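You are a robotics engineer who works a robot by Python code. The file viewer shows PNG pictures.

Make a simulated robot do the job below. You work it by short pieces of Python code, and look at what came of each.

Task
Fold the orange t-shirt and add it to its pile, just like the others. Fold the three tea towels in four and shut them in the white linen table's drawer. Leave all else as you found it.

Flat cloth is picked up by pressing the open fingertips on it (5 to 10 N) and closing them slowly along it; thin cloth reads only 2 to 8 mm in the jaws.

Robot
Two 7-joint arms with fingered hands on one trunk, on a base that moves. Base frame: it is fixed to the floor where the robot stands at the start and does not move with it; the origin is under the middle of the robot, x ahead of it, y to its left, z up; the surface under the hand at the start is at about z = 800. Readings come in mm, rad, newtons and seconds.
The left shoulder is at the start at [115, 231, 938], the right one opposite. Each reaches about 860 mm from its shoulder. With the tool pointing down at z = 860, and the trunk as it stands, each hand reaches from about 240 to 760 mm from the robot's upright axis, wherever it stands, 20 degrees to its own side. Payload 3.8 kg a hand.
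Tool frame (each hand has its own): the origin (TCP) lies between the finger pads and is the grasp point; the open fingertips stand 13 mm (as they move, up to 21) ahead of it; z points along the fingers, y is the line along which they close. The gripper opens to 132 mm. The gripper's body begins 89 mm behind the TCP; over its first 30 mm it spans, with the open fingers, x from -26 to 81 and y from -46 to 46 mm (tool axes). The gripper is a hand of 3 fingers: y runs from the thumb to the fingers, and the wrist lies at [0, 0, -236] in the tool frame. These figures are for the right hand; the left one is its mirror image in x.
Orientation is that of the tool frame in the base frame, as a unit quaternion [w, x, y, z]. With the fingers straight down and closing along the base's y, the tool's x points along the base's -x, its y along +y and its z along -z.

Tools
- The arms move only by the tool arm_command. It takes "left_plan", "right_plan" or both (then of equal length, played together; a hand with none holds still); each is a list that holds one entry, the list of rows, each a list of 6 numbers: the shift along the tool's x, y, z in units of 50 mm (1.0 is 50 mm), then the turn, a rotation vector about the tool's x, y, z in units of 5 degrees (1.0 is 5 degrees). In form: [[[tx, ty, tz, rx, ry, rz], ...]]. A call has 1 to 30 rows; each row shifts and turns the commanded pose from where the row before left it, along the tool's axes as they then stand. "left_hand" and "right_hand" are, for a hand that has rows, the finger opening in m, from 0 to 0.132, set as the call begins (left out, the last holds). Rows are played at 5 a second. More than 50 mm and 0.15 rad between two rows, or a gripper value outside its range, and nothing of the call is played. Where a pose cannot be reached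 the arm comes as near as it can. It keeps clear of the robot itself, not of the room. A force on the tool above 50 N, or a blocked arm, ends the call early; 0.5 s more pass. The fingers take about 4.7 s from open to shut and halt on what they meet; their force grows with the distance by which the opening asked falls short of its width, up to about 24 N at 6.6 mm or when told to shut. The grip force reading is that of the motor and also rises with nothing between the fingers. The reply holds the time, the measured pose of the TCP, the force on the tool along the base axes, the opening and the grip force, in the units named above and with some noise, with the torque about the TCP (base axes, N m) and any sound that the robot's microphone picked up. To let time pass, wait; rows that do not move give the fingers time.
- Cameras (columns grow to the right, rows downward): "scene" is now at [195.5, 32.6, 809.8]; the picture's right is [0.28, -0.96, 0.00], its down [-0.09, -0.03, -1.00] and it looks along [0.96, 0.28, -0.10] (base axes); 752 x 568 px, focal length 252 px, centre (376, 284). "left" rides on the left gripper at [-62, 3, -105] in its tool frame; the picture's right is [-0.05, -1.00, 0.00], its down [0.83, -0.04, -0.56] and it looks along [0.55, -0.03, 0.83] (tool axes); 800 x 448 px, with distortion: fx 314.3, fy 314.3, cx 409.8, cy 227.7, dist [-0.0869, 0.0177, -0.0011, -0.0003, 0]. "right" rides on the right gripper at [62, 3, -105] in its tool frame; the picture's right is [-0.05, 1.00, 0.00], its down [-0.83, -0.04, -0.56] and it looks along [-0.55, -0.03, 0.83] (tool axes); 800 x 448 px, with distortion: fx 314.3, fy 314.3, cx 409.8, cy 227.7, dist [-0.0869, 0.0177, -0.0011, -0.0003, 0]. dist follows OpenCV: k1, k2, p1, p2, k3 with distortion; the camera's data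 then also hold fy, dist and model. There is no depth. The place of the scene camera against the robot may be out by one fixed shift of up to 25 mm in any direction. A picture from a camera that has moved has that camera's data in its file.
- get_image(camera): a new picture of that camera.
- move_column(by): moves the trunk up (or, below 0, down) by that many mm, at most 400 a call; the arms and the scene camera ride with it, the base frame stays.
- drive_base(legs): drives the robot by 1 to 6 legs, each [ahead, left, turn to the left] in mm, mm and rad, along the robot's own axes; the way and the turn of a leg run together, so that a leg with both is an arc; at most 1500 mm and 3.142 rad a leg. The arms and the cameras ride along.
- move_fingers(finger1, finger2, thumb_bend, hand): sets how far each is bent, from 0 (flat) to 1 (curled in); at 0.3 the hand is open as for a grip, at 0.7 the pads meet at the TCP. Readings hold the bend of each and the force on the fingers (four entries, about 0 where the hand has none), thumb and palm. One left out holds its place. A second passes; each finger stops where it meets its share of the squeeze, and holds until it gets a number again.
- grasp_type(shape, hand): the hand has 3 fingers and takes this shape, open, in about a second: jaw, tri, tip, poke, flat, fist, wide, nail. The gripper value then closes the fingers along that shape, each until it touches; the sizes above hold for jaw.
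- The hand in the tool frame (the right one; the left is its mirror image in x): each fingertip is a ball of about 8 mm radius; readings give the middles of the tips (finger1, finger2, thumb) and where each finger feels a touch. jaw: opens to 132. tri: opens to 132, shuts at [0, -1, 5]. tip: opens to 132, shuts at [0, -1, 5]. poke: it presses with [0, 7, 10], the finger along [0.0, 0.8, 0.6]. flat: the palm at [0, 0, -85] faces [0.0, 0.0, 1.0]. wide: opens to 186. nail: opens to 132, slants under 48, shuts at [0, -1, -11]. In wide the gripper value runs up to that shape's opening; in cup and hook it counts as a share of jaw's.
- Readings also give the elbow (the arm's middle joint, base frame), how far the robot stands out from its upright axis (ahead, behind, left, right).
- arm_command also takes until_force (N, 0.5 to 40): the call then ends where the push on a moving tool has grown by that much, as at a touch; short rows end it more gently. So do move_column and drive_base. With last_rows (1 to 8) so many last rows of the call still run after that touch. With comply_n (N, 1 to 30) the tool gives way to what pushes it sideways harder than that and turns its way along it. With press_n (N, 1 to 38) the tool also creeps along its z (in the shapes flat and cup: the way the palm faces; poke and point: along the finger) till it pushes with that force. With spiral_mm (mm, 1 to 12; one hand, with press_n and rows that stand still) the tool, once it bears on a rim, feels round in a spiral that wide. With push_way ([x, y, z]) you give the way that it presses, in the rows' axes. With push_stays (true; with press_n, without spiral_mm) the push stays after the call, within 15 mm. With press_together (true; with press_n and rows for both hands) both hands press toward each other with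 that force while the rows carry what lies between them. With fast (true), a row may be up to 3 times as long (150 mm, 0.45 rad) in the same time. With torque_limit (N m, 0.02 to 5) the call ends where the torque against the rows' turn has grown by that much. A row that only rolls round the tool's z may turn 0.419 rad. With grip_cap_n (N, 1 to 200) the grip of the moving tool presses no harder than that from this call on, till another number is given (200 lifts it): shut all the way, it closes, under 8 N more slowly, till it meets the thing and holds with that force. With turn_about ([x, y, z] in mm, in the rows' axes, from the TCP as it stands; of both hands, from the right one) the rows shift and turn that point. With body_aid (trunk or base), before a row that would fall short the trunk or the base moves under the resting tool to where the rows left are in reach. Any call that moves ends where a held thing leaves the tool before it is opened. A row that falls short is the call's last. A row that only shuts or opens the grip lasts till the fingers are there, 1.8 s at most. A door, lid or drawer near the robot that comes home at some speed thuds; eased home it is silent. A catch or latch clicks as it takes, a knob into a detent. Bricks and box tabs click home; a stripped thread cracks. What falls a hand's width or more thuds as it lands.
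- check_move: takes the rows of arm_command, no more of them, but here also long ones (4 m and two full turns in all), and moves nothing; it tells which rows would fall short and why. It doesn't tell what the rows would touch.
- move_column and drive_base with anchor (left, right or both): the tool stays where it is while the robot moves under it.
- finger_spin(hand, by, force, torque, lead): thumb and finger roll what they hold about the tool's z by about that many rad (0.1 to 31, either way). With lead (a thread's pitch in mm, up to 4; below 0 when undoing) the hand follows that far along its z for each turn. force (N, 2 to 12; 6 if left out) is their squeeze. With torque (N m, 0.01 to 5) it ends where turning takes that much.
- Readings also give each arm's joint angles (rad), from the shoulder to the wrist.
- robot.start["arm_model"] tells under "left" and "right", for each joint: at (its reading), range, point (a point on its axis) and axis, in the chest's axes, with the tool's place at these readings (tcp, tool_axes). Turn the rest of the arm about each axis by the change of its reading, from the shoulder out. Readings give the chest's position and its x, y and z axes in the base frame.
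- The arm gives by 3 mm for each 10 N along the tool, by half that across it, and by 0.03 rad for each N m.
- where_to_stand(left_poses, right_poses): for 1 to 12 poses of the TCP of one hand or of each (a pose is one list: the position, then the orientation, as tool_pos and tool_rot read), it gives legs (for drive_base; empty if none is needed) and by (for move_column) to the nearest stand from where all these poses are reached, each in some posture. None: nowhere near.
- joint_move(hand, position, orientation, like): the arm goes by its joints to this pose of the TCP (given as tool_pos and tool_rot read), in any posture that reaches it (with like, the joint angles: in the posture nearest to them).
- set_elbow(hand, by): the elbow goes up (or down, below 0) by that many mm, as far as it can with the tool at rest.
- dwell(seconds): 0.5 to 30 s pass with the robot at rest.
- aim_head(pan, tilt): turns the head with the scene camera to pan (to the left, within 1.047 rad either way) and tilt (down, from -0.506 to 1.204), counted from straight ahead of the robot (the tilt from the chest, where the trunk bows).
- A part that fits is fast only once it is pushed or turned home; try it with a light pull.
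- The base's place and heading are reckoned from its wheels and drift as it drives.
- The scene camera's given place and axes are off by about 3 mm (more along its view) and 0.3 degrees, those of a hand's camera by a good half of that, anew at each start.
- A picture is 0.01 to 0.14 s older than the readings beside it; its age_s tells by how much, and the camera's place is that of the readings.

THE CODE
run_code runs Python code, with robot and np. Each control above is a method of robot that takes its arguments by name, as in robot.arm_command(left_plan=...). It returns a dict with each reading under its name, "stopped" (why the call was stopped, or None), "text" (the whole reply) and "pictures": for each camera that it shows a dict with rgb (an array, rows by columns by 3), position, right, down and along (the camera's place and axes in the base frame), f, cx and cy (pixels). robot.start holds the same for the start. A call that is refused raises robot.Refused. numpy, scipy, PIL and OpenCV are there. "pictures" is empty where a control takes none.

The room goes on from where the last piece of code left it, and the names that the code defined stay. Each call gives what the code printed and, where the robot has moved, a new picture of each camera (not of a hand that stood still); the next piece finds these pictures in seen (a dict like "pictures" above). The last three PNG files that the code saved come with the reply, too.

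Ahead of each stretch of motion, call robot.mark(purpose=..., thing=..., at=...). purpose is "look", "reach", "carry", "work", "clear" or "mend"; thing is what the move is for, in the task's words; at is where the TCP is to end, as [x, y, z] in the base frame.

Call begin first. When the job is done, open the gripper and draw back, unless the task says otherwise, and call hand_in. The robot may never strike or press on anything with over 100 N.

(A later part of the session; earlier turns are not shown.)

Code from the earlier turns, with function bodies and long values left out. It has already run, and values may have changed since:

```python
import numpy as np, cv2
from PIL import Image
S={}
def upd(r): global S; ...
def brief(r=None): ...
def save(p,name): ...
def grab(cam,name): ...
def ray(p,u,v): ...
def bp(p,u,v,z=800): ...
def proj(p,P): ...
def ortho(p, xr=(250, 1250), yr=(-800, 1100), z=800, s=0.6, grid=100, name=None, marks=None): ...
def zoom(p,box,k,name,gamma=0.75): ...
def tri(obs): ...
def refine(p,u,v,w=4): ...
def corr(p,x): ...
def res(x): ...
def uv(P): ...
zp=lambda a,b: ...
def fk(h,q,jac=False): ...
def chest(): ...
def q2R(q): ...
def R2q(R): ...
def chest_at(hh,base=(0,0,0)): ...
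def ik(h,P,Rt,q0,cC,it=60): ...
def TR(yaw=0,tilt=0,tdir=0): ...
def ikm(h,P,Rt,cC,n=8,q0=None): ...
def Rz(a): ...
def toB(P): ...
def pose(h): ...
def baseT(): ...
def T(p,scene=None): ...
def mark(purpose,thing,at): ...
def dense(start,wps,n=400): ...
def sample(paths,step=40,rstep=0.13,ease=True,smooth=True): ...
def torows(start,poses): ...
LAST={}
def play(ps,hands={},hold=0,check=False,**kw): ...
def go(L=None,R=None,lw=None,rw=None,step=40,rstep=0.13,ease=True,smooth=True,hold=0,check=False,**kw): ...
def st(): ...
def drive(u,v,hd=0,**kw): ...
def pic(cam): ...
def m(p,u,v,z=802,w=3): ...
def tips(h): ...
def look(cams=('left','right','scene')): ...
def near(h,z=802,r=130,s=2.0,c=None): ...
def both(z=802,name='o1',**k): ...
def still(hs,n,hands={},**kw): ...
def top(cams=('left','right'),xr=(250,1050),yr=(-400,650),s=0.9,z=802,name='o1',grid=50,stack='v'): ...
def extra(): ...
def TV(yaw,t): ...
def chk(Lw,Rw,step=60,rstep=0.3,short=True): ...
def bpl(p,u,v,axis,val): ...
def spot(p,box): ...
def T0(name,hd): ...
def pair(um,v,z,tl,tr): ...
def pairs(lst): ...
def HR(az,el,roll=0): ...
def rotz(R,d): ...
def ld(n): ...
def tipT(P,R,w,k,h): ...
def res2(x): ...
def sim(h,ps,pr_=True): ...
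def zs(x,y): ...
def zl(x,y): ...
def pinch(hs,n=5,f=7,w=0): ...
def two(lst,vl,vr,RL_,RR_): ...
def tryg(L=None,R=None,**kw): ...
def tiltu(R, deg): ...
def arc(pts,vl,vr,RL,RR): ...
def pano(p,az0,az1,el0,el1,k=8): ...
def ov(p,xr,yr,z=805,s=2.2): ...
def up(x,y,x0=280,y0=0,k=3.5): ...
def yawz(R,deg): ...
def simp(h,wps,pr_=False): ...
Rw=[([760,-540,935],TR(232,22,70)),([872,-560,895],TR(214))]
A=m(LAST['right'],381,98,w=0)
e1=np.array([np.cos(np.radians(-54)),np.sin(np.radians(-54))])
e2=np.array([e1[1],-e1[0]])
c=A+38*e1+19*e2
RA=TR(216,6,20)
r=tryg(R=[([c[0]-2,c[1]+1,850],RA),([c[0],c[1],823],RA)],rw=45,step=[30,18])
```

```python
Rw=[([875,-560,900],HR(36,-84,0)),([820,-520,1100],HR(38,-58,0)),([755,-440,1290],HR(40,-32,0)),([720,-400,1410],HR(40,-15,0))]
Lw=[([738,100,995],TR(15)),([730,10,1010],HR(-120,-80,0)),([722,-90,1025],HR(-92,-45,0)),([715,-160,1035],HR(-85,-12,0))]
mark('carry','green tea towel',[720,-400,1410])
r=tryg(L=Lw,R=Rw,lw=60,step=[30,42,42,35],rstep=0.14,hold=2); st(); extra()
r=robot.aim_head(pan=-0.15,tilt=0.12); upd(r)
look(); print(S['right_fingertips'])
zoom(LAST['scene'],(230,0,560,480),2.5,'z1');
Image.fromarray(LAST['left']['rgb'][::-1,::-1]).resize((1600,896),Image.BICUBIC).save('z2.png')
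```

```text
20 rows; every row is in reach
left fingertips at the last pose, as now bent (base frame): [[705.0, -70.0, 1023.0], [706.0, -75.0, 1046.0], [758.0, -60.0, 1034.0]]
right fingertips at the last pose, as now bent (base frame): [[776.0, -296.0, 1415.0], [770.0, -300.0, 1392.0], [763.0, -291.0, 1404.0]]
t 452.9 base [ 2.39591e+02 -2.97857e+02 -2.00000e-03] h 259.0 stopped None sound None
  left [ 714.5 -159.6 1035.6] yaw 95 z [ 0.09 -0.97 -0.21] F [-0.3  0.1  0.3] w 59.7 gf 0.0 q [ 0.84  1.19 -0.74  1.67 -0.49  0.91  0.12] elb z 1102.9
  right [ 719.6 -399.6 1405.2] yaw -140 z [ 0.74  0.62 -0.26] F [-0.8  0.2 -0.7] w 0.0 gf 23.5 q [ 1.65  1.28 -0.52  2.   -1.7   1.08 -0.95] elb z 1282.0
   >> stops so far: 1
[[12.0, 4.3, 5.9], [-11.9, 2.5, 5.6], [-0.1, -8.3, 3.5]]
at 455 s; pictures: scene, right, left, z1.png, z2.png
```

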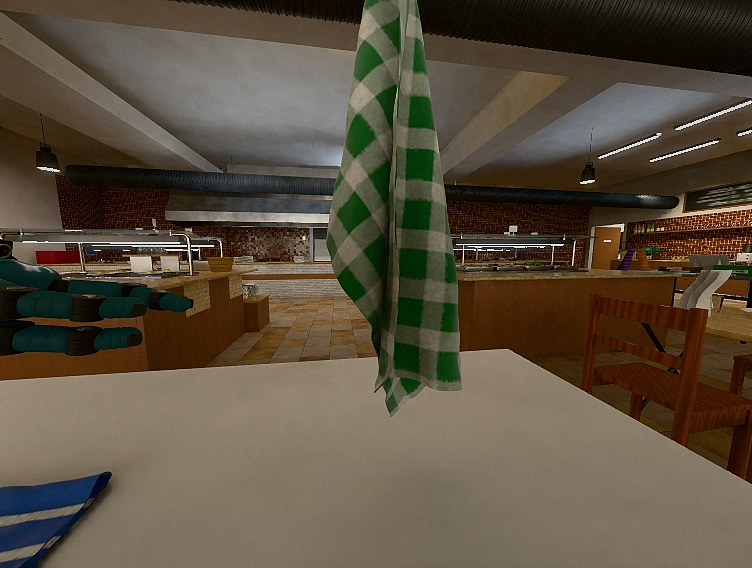

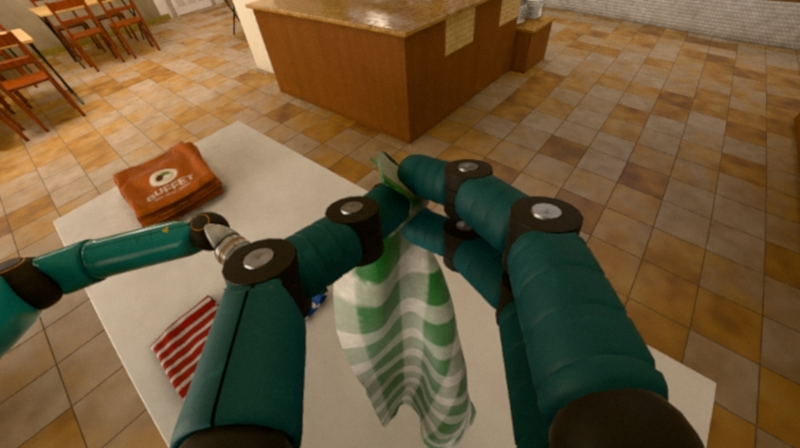

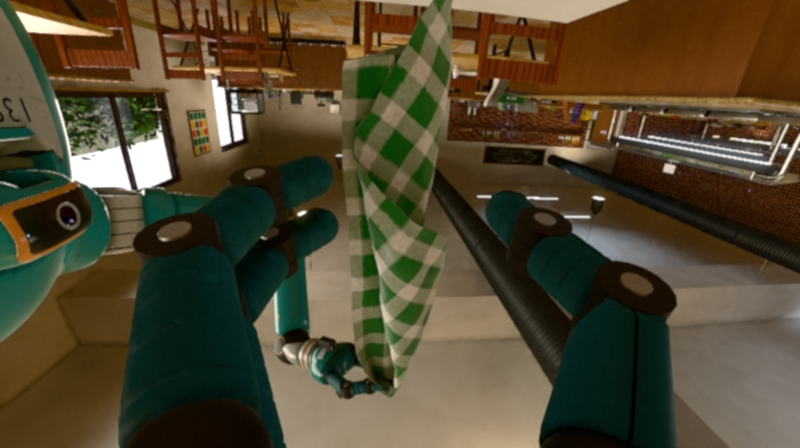

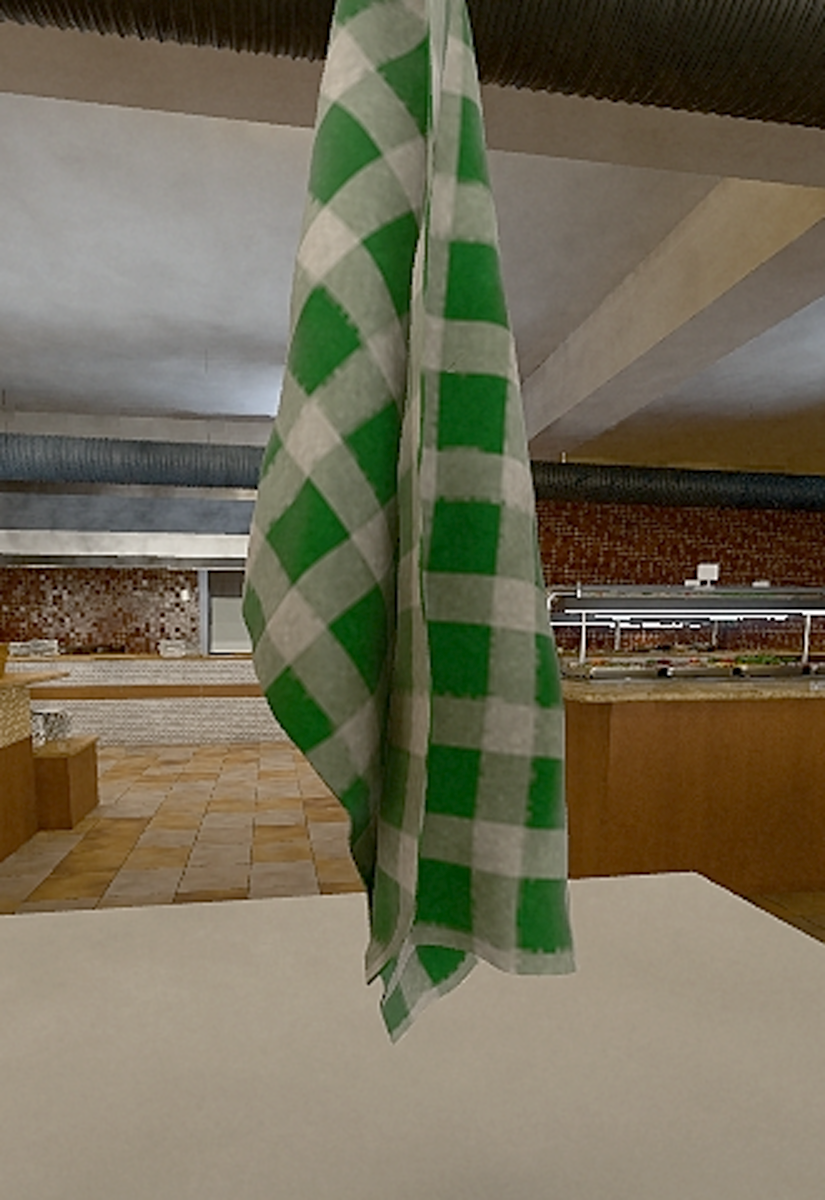

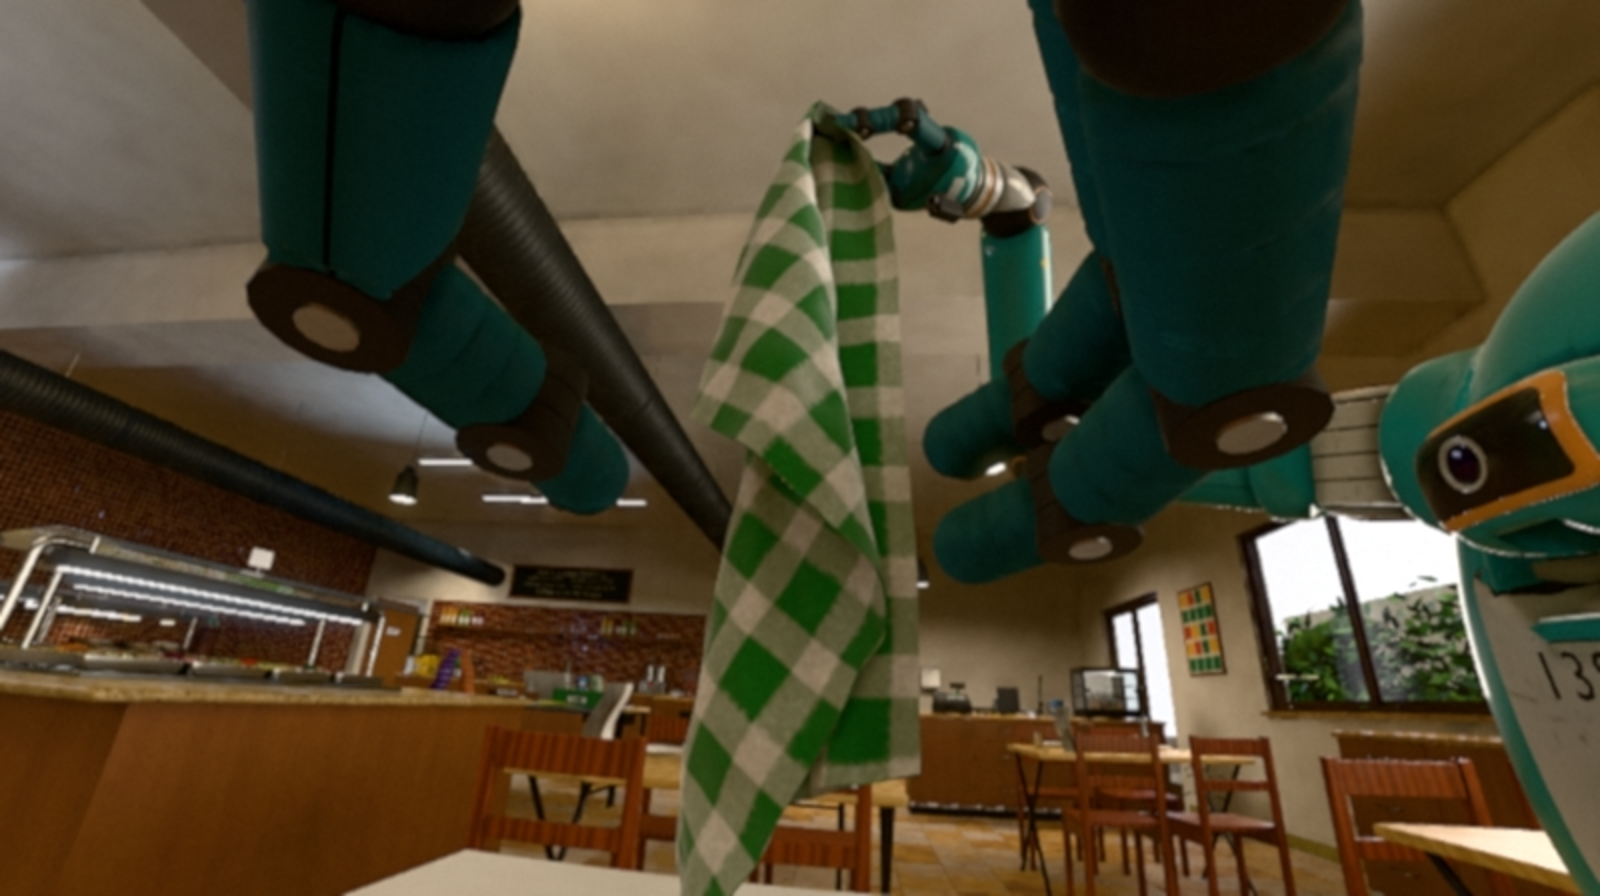

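```python
look(); ps,pr,pl=LAST['scene'],LAST['right'],LAST['left']
zoom(ps,(360,330,480,430),8,'z1');
Image.fromarray(cv2.resize(pl['rgb'][::-1,::-1][310:420,370:490],None,fx=8,fy=8,interpolation=cv2.INTER_CUBIC)).save('z2.png')
zoom(pr,(330,340,490,448),7,'z3');
print(tri([(ps,376,391),(pl,339.5,60)]))
```

```text
(array([ 669.99180659, -352.04900972,  967.42511634]), [array([-0.3,  5.1]), array([2.4, 4.6])])
at 458 s; pictures: z1.png, z2.png, z3.png
```

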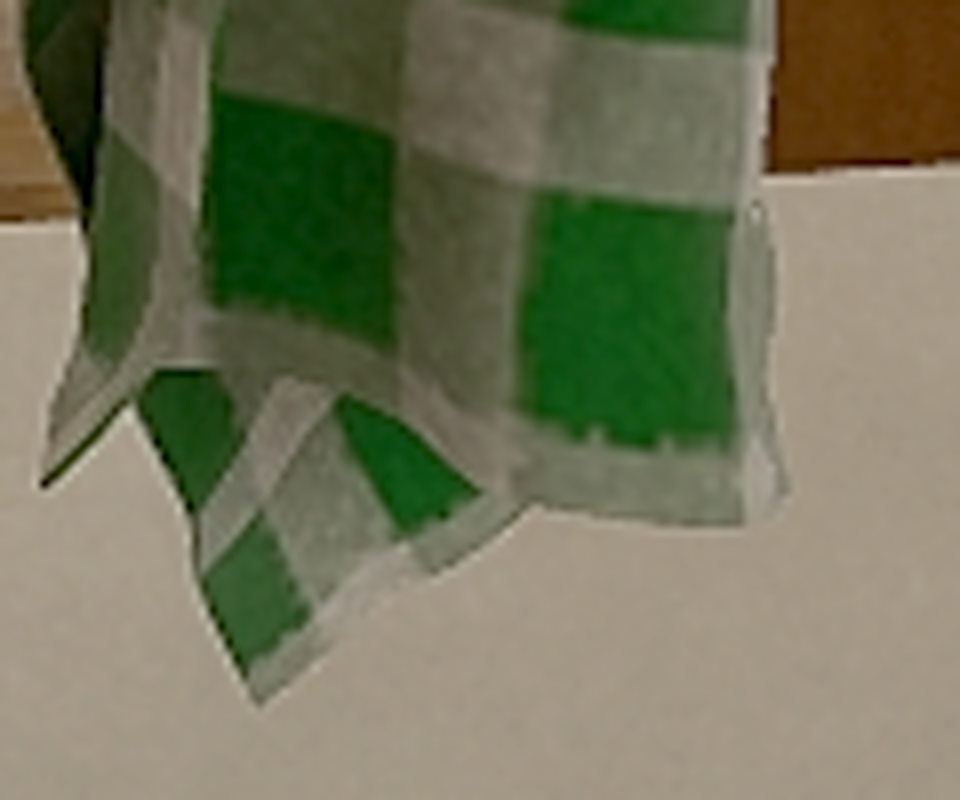

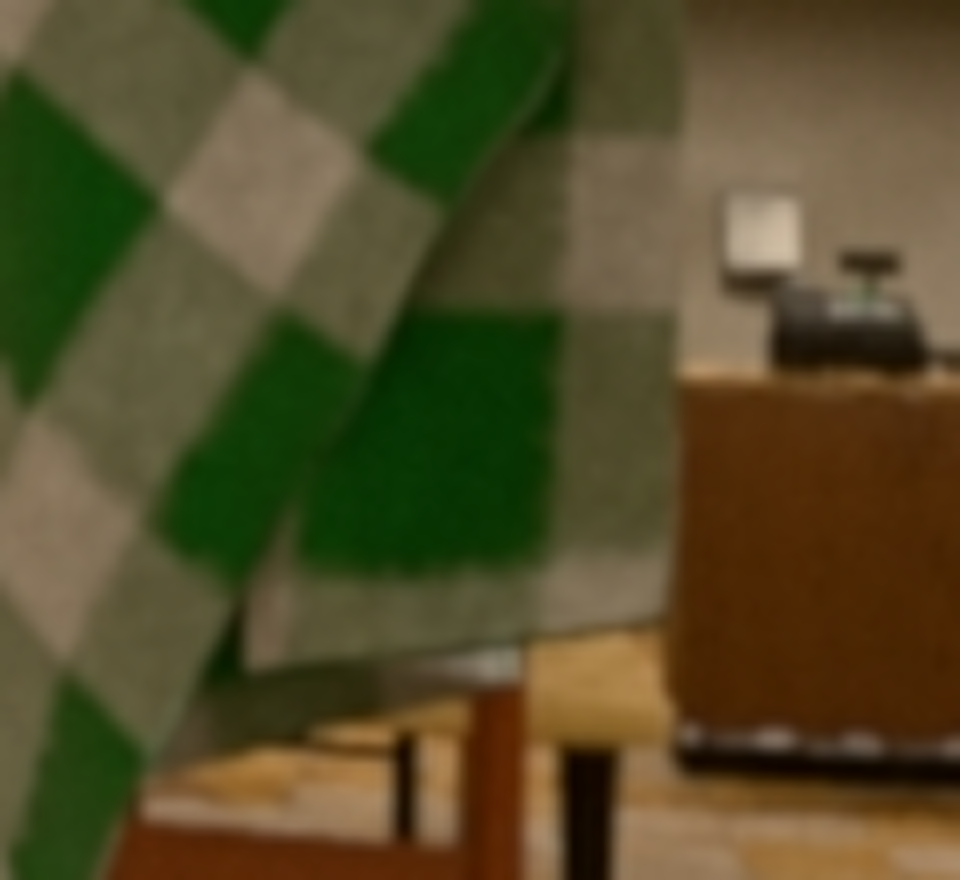

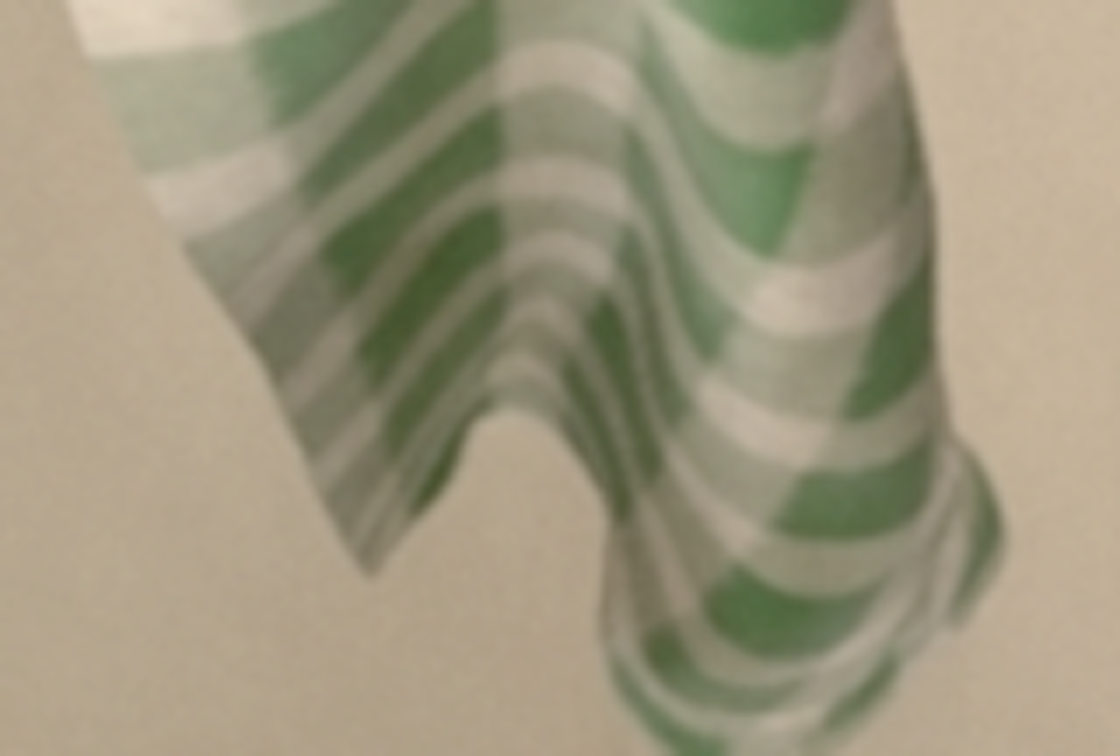

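```python
D,e=tri([(ps,365.3,391),(pl,345.5,59.7),(pr,382.9,422.4)]); print(D,e)
Bd=bp(pr,398,399,D[2]); print(Bd); f=D-Bd; faz=np.degrees(np.arctan2(f[1],f[0])); print('flap az',faz)
P0=pose('right')[0]; off=D-P0; print(off,np.linalg.norm(off))
for azh in(-20,-35):
    rot=azh-40; Pn=np.array([785,-430,1420.]); Dn=Pn+Rz(np.radians(rot))@off; aa=(faz+rot)%360-180
    print(azh,Dn,aa)
    RD=HR(aa,-6,0); Gp=Dn+[0,0,18]-85*RD[:,2]
    go(L=[((pose('left')[0]+Gp)/2+[0,20,0],HR((aa-85)/2,-9,0)),(Gp,RD)],R=[((P0+Pn)/2,HR((40+azh)/2,-15,0)),(Pn,HR(azh,-15,0))],check=True)
```

```text
[ 675.41705716 -348.14306179  965.66110065] [array([5.1, 3.9]), array([2.3, 2.5]), array([-2.3, -2.4])]
[ 714.16174028 -349.42157173  965.66110065]
flap az 178.11002060519107
[ -44.24921172   51.45283589 -439.23889935] 444.4504446620831
-20 [ 807.43485711 -365.95264061  980.76110065] -61.88997939480893
10 rows; every row is in reach
left fingertips at the last pose, as now bent (base frame): [[771.0, -211.0, 995.0], [774.0, -212.0, 1018.0], [834.0, -166.0, 1007.0]]
right fingertips at the last pose, as now bent (base frame): [[844.0, -326.0, 1430.0], [837.0, -324.0, 1407.0], [841.0, -313.0, 1419.0]]
-35 [ 823.24708429 -373.94156975  980.76110065] -76.88997939480893
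12 rows; every row is in reach
left fingertips at the last pose, as now bent (base frame): [[802.0, -198.0, 995.0], [803.0, -200.0, 1019.0], [874.0, -171.0, 1007.0]]
right fingertips at the last pose, as now bent (base frame): [[842.0, -328.0, 1430.0], [836.0, -324.0, 1407.0], [843.0, -315.0, 1419.0]]
at 458 s; pictures: scene
```

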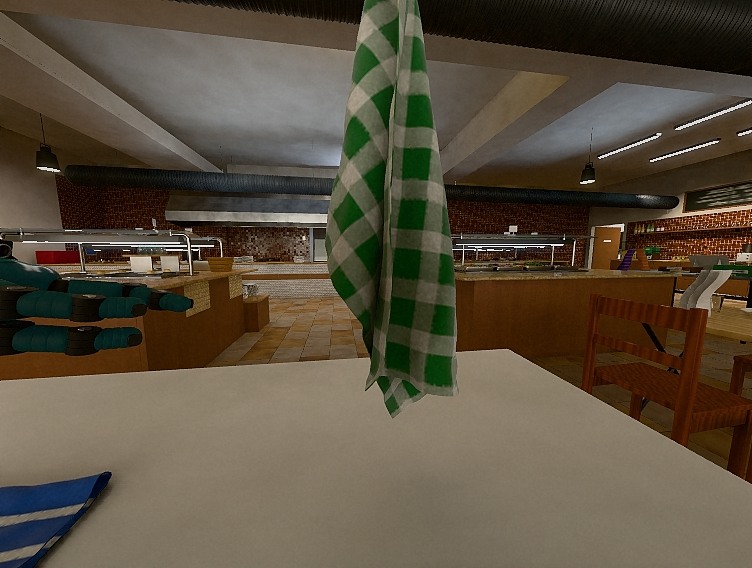

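```python
azh=-20; rot=azh-40; Pn=np.array([750,-430,1425.]); Dn=Pn+Rz(np.radians(rot))@off; aa=-62
RD=HR(aa,-6,0); Gp=Dn+[0,0,18]-85*RD[:,2]; print(Dn,Gp)
mark('reach','green tea towel',Dn+[0,0,18])
r=tryg(L=[((pose('left')[0]+Gp)/2+[0,20,0],HR(-74,-9,0)),(Gp,RD)],R=[((P0+Pn)/2,HR(10,-15,0)),(Pn,HR(azh,-15,0))],rstep=0.08,hold=7); st(); extra()
look()
Image.fromarray(LAST['left']['rgb'][::-1,::-1]).resize((1600,896),Image.BICUBIC).save('z2.png')
zoom(LAST['scene'],(260,220,500,420),5,'z1');
```

```text
[ 772.43485711 -365.95264061  985.76110065] [ 732.7483785  -291.31322996 1012.64602003]
15 rows; every row is in reach
left fingertips at the last pose, as now bent (base frame): [[737.0, -215.0, 1000.0], [739.0, -217.0, 1024.0], [799.0, -171.0, 1012.0]]
right fingertips at the last pose, as now bent (base frame): [[809.0, -331.0, 1435.0], [802.0, -329.0, 1412.0], [806.0, -318.0, 1424.0]]
t 462.8 base [ 2.39591e+02 -2.97857e+02 -2.00000e-03] h 259.0 stopped None sound None
  left [ 732.8 -291.2 1011.9] yaw 118 z [ 0.47 -0.88 -0.11] F [-0.2  0.2 -0.1] w 59.7 gf 0.2 q [ 0.98  1.04 -1.1   1.99 -0.66 -0.04  0.28] elb z 1084.1
  right [ 749.8 -429.8 1425.2] yaw 160 z [ 0.91 -0.33 -0.25] F [ 0.4  0.7 -0.3] w 0.0 gf 24.1 q [ 2.31  0.95 -1.23  1.83 -2.18  1.88 -0.12] elb z 1410.0
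   >> stops so far: 1
at 464 s; pictures: scene, right, left, z2.png, z1.png
```

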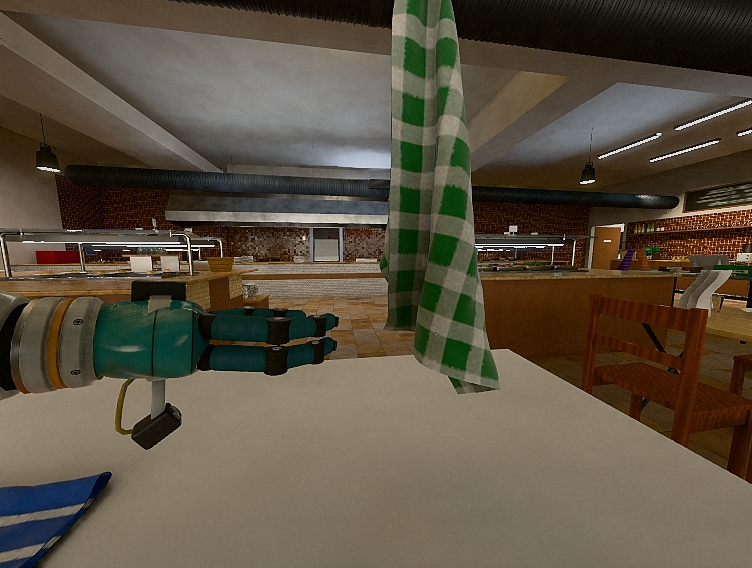

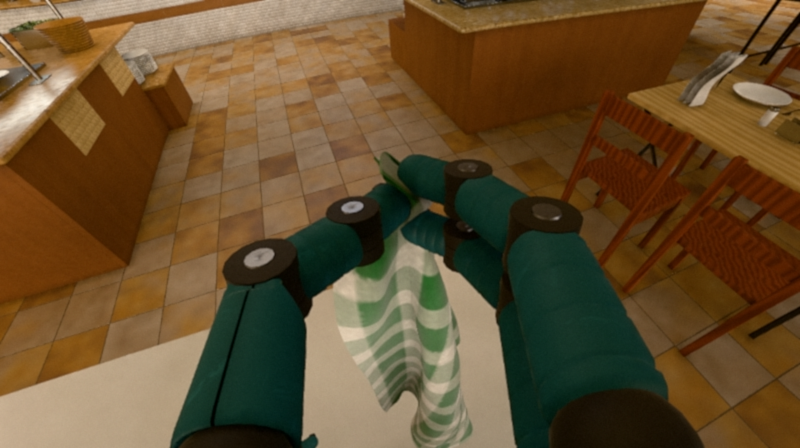

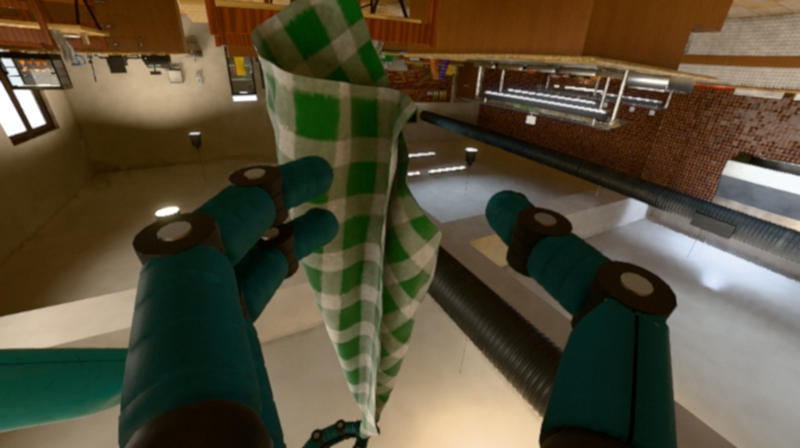

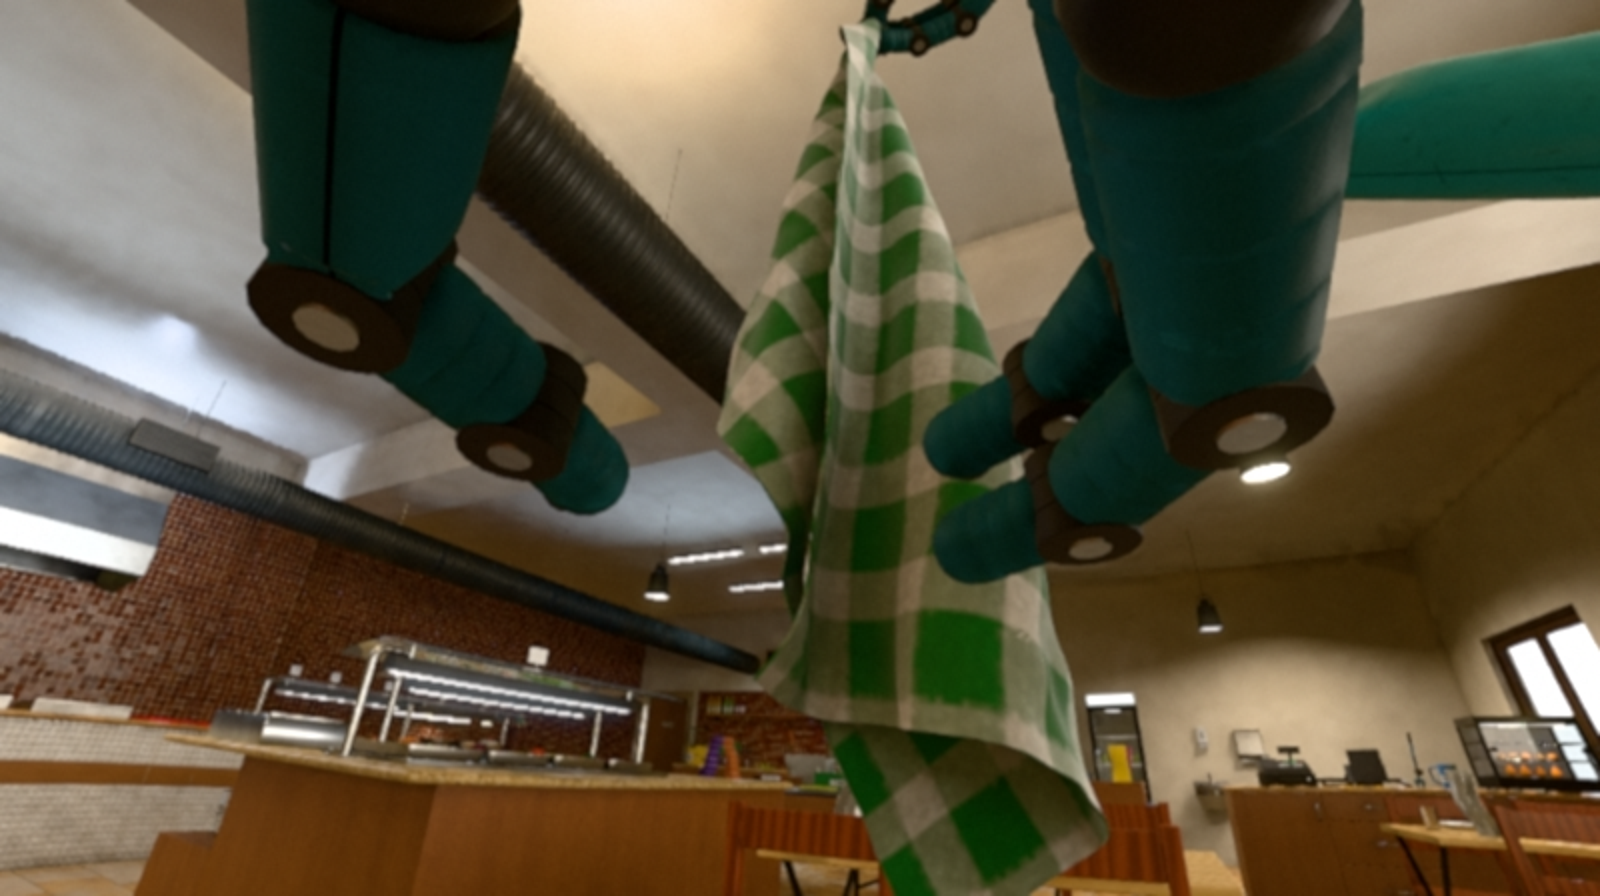

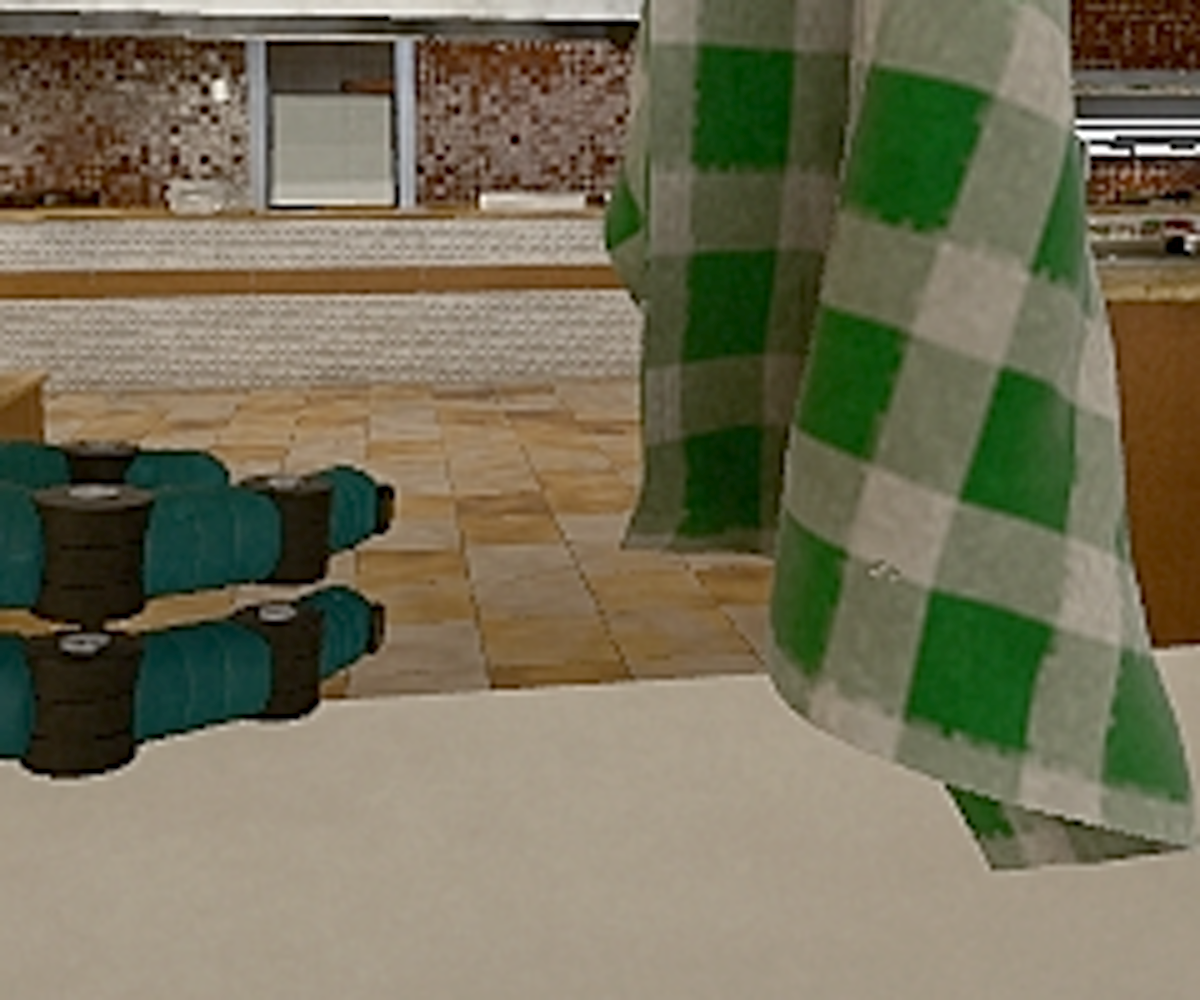

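```python
import time
time.sleep(1.0)
look(); ps,pr,pl=LAST['scene'],LAST['right'],LAST['left']
zoom(ps,(360,280,460,380),8,'z1');
Image.fromarray(cv2.resize(pl['rgb'][::-1,::-1][270:390,350:470],None,fx=8,fy=8,interpolation=cv2.INTER_CUBIC)).save('z2.png')
zoom(pr,(330,340,490,448),7,'z3');
```

```text
at 464 s; pictures: z1.png, z2.png, z3.png
```

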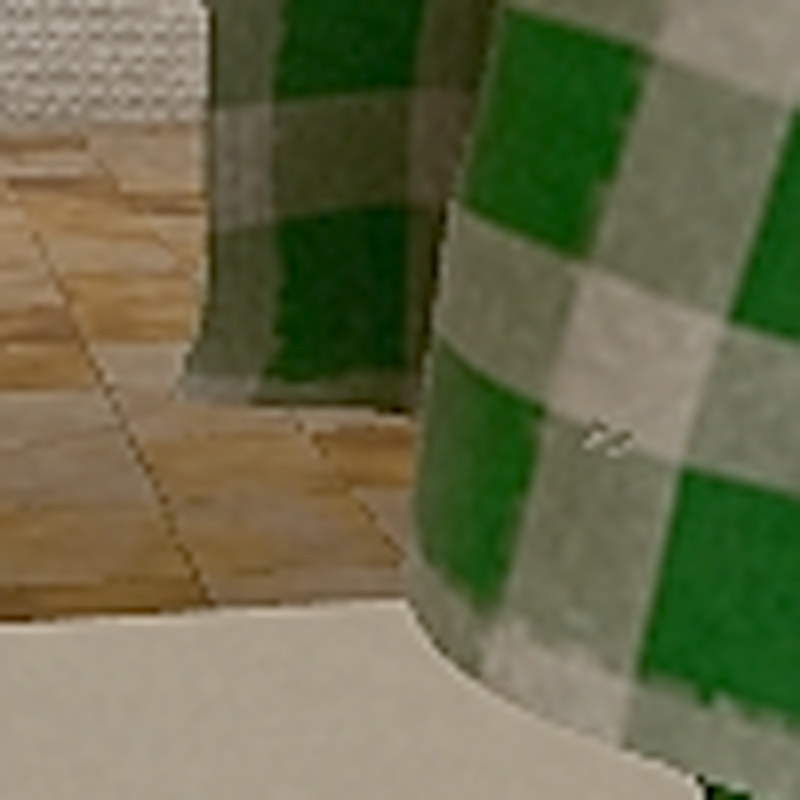

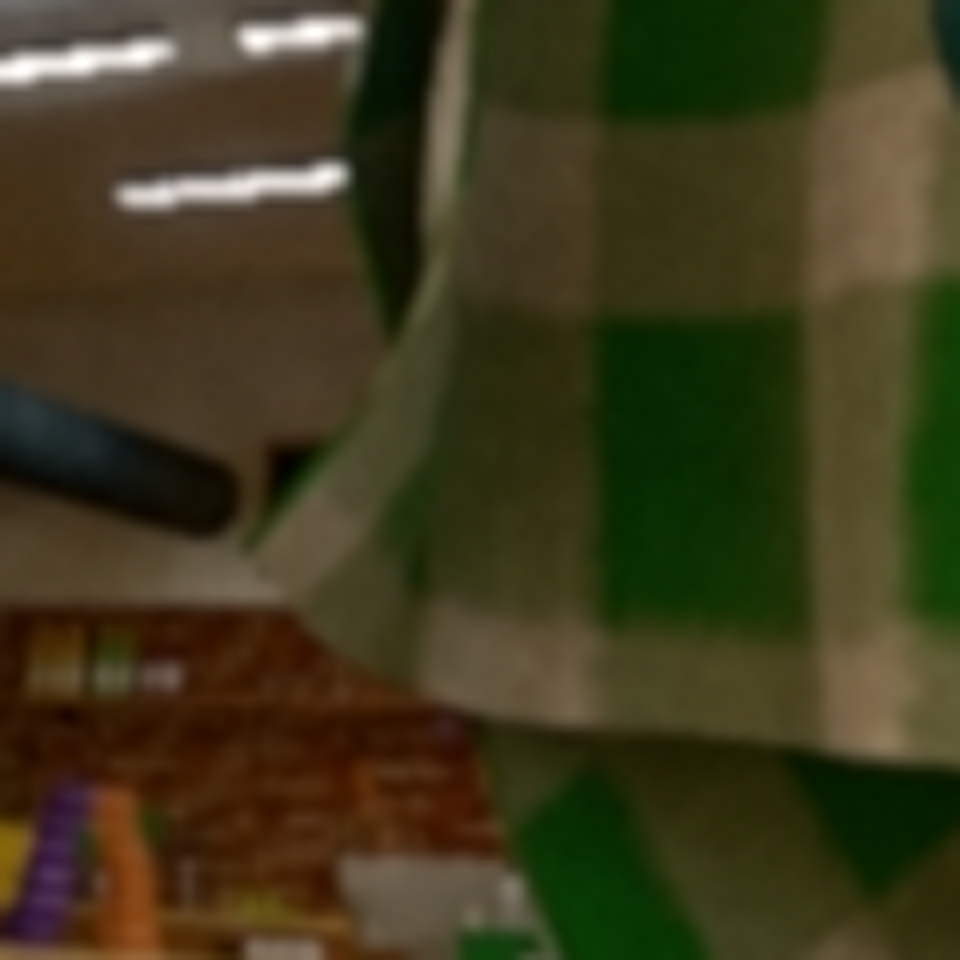

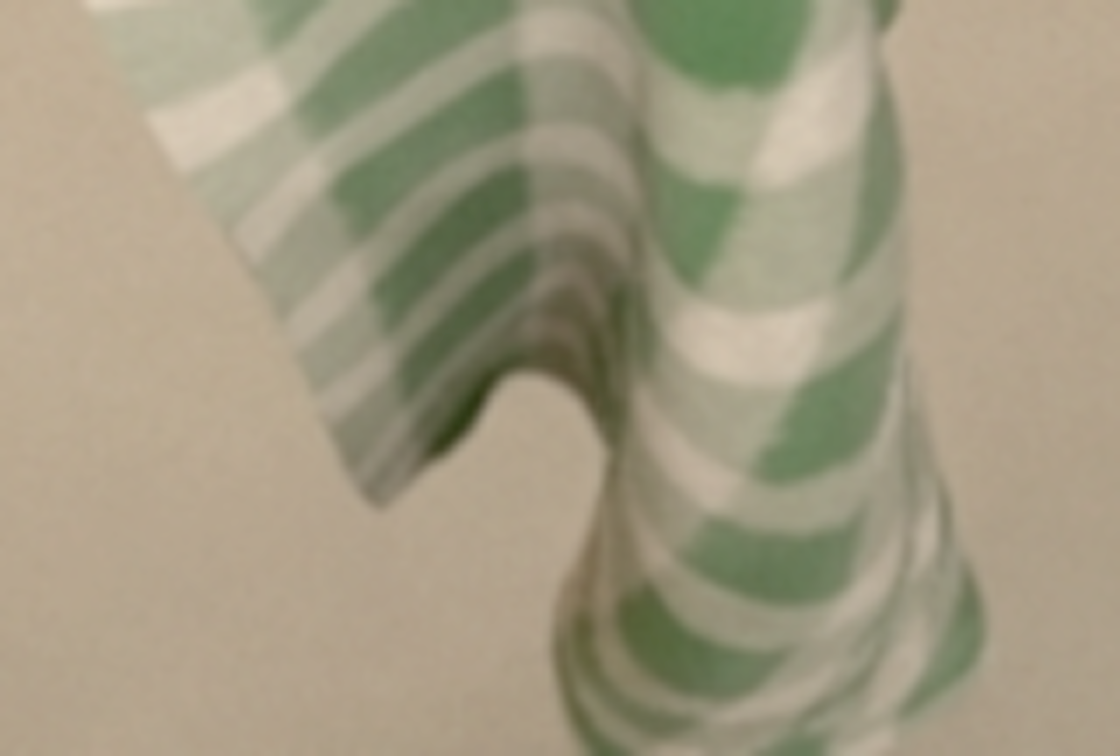

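```python
D,e=tri([(ps,382,329.5),(pl,418.4,107.6)]); E1,e1=tri([(ps,386.5,309),(pl,395,143.9)]); E2,e2=tri([(ps,411,305.8),(pl,391,139)]); E3,e3=tri([(ps,411,331),(pl,396.5,91)])
print(D.round(0),e,E1.round(0),e1,E2.round(0),e2,E3.round(0),e3, bp(pr,385,412.5,D[2]))
d=E2-E1; d[2]=0; d/=np.linalg.norm(d); print(np.degrees(np.arctan2(d[1],d[0])))
```

```text
[ 786. -378.  988.] [array([0.7, 1.8]), array([1.5, 3.7])] [ 774. -383. 1015.] [array([1.9, 4.4]), array([3.4, 8.4])] [ 787. -418. 1017.] [array([1.2, 2.7]), array([2. , 4.6])] [ 791. -420.  981.] [array([0.8, 2.3]), array([1.8, 4.2])] [ 777.50296011 -378.64888797  987.51704496]
-70.12595440712327
at 464 s; pictures: none, as the robot has not moved
```

```python
print(bp(pr,409,428,975).round(0),bp(pr,417,404,980).round(0),bp(pr,404,393,982).round(0))
G=np.array([783,-397.5,1005.]); RD=HR(-68,-5,0)
mark('reach','green tea towel',G)
r=tryg(L=[(G-50*RD[:,2],RD),(G,RD)],lw=32,step=[20,15],hold=1); st()
look(); print(tips('left'))
zoom(LAST['right'],(300,320,490,448),6,'z3');
```

```text
[ 747. -405.  975.] [ 773. -428.  980.] [ 795. -415.  982.]
8 rows; every row is in reach
left fingertips at the last pose, as now bent (base frame): [[798.0, -311.0, 993.0], [800.0, -312.0, 1017.0], [865.0, -273.0, 1005.0]]
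t 466.0 base [ 2.39591e+02 -2.97857e+02 -2.00000e-03] h 259.0 stopped None sound None
  left [ 783.1 -398.1 1005.2] yaw 112 z [ 0.37 -0.92 -0.09] F [-0.1  0.4  0. ] w 31.6 gf 0.0 q [ 1.11  0.68 -1.11  1.6  -0.67  0.1   0.25] elb z 1054.9
  right [ 749.8 -429.8 1425.2] yaw 160 z [ 0.91 -0.33 -0.25] F [ 0.1  0.6 -0.2] w 0.0 gf 24.0 q [ 2.31  0.95 -1.23  1.83 -2.18  1.88 -0.12] elb z 1411.0
[[ 762.52573899 -410.30222688  992.37327524]
 [ 765.03964725 -412.18279085 1016.72494344]
 [ 808.57253246 -392.49572132 1004.39663462]]
at 466 s; pictures: scene, left, z3.png
```

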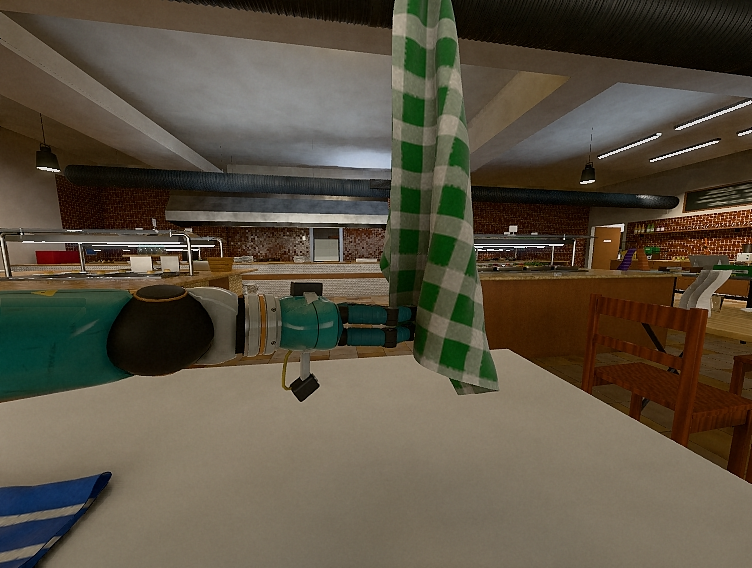

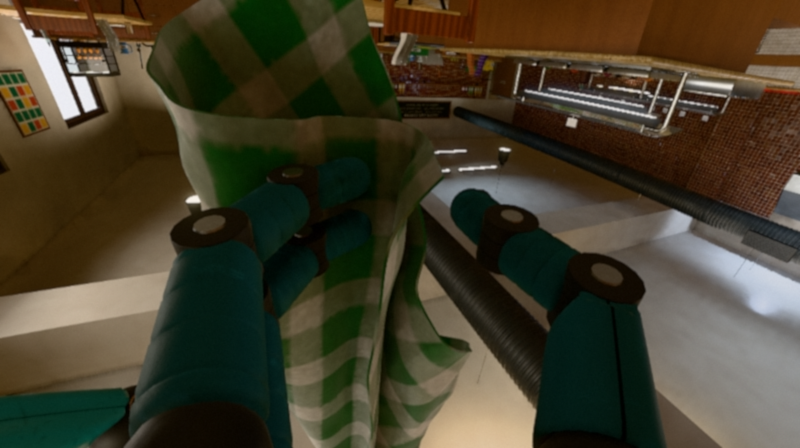

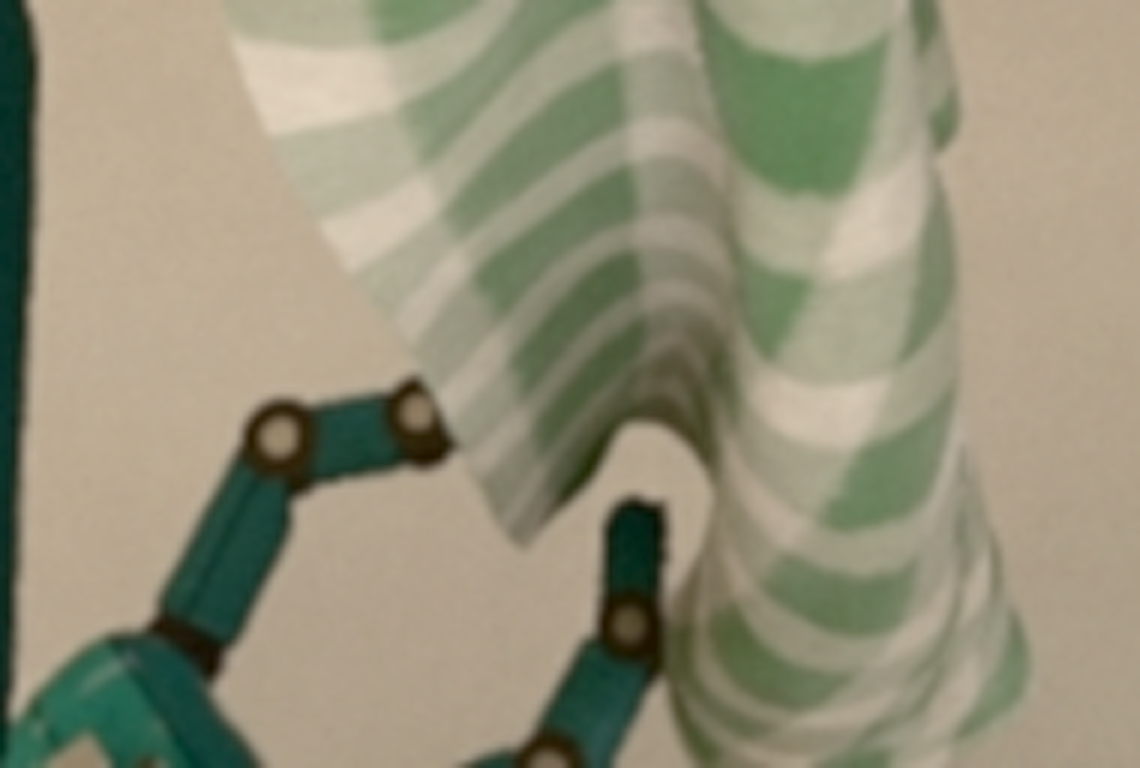

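```python
still(['left'],5,{'left':0}); st(); print(S['left_fingertips'])
look()
zoom(LAST['right'],(300,320,490,448),6,'z3');
print(np.linalg.norm(pose('left')[0]-pose('right')[0]))
```

```text
t 468.4 base [ 2.39591e+02 -2.97857e+02 -2.00000e-03] h 259.0 stopped None sound None
  left [ 783.  -397.8 1005.6] yaw 112 z [ 0.37 -0.92 -0.09] F [-0.3  0.2  0.7] w 0.0 gf 24.1 q [ 1.12  0.68 -1.11  1.61 -0.67  0.1   0.25] elb z 1054.9
  right [ 749.9 -429.8 1425. ] yaw 160 z [ 0.91 -0.33 -0.25] F [ 0.1  0.5 -0.8] w 0.0 gf 23.8 q [ 2.31  0.95 -1.23  1.83 -2.18  1.88 -0.12] elb z 1410.1
[[-11.6, 5.2, 5.9], [12.3, 2.5, 6.0], [-0.3, -5.6, 4.8]]
421.923038005748
at 469 s; pictures: scene, left, z3.png
```

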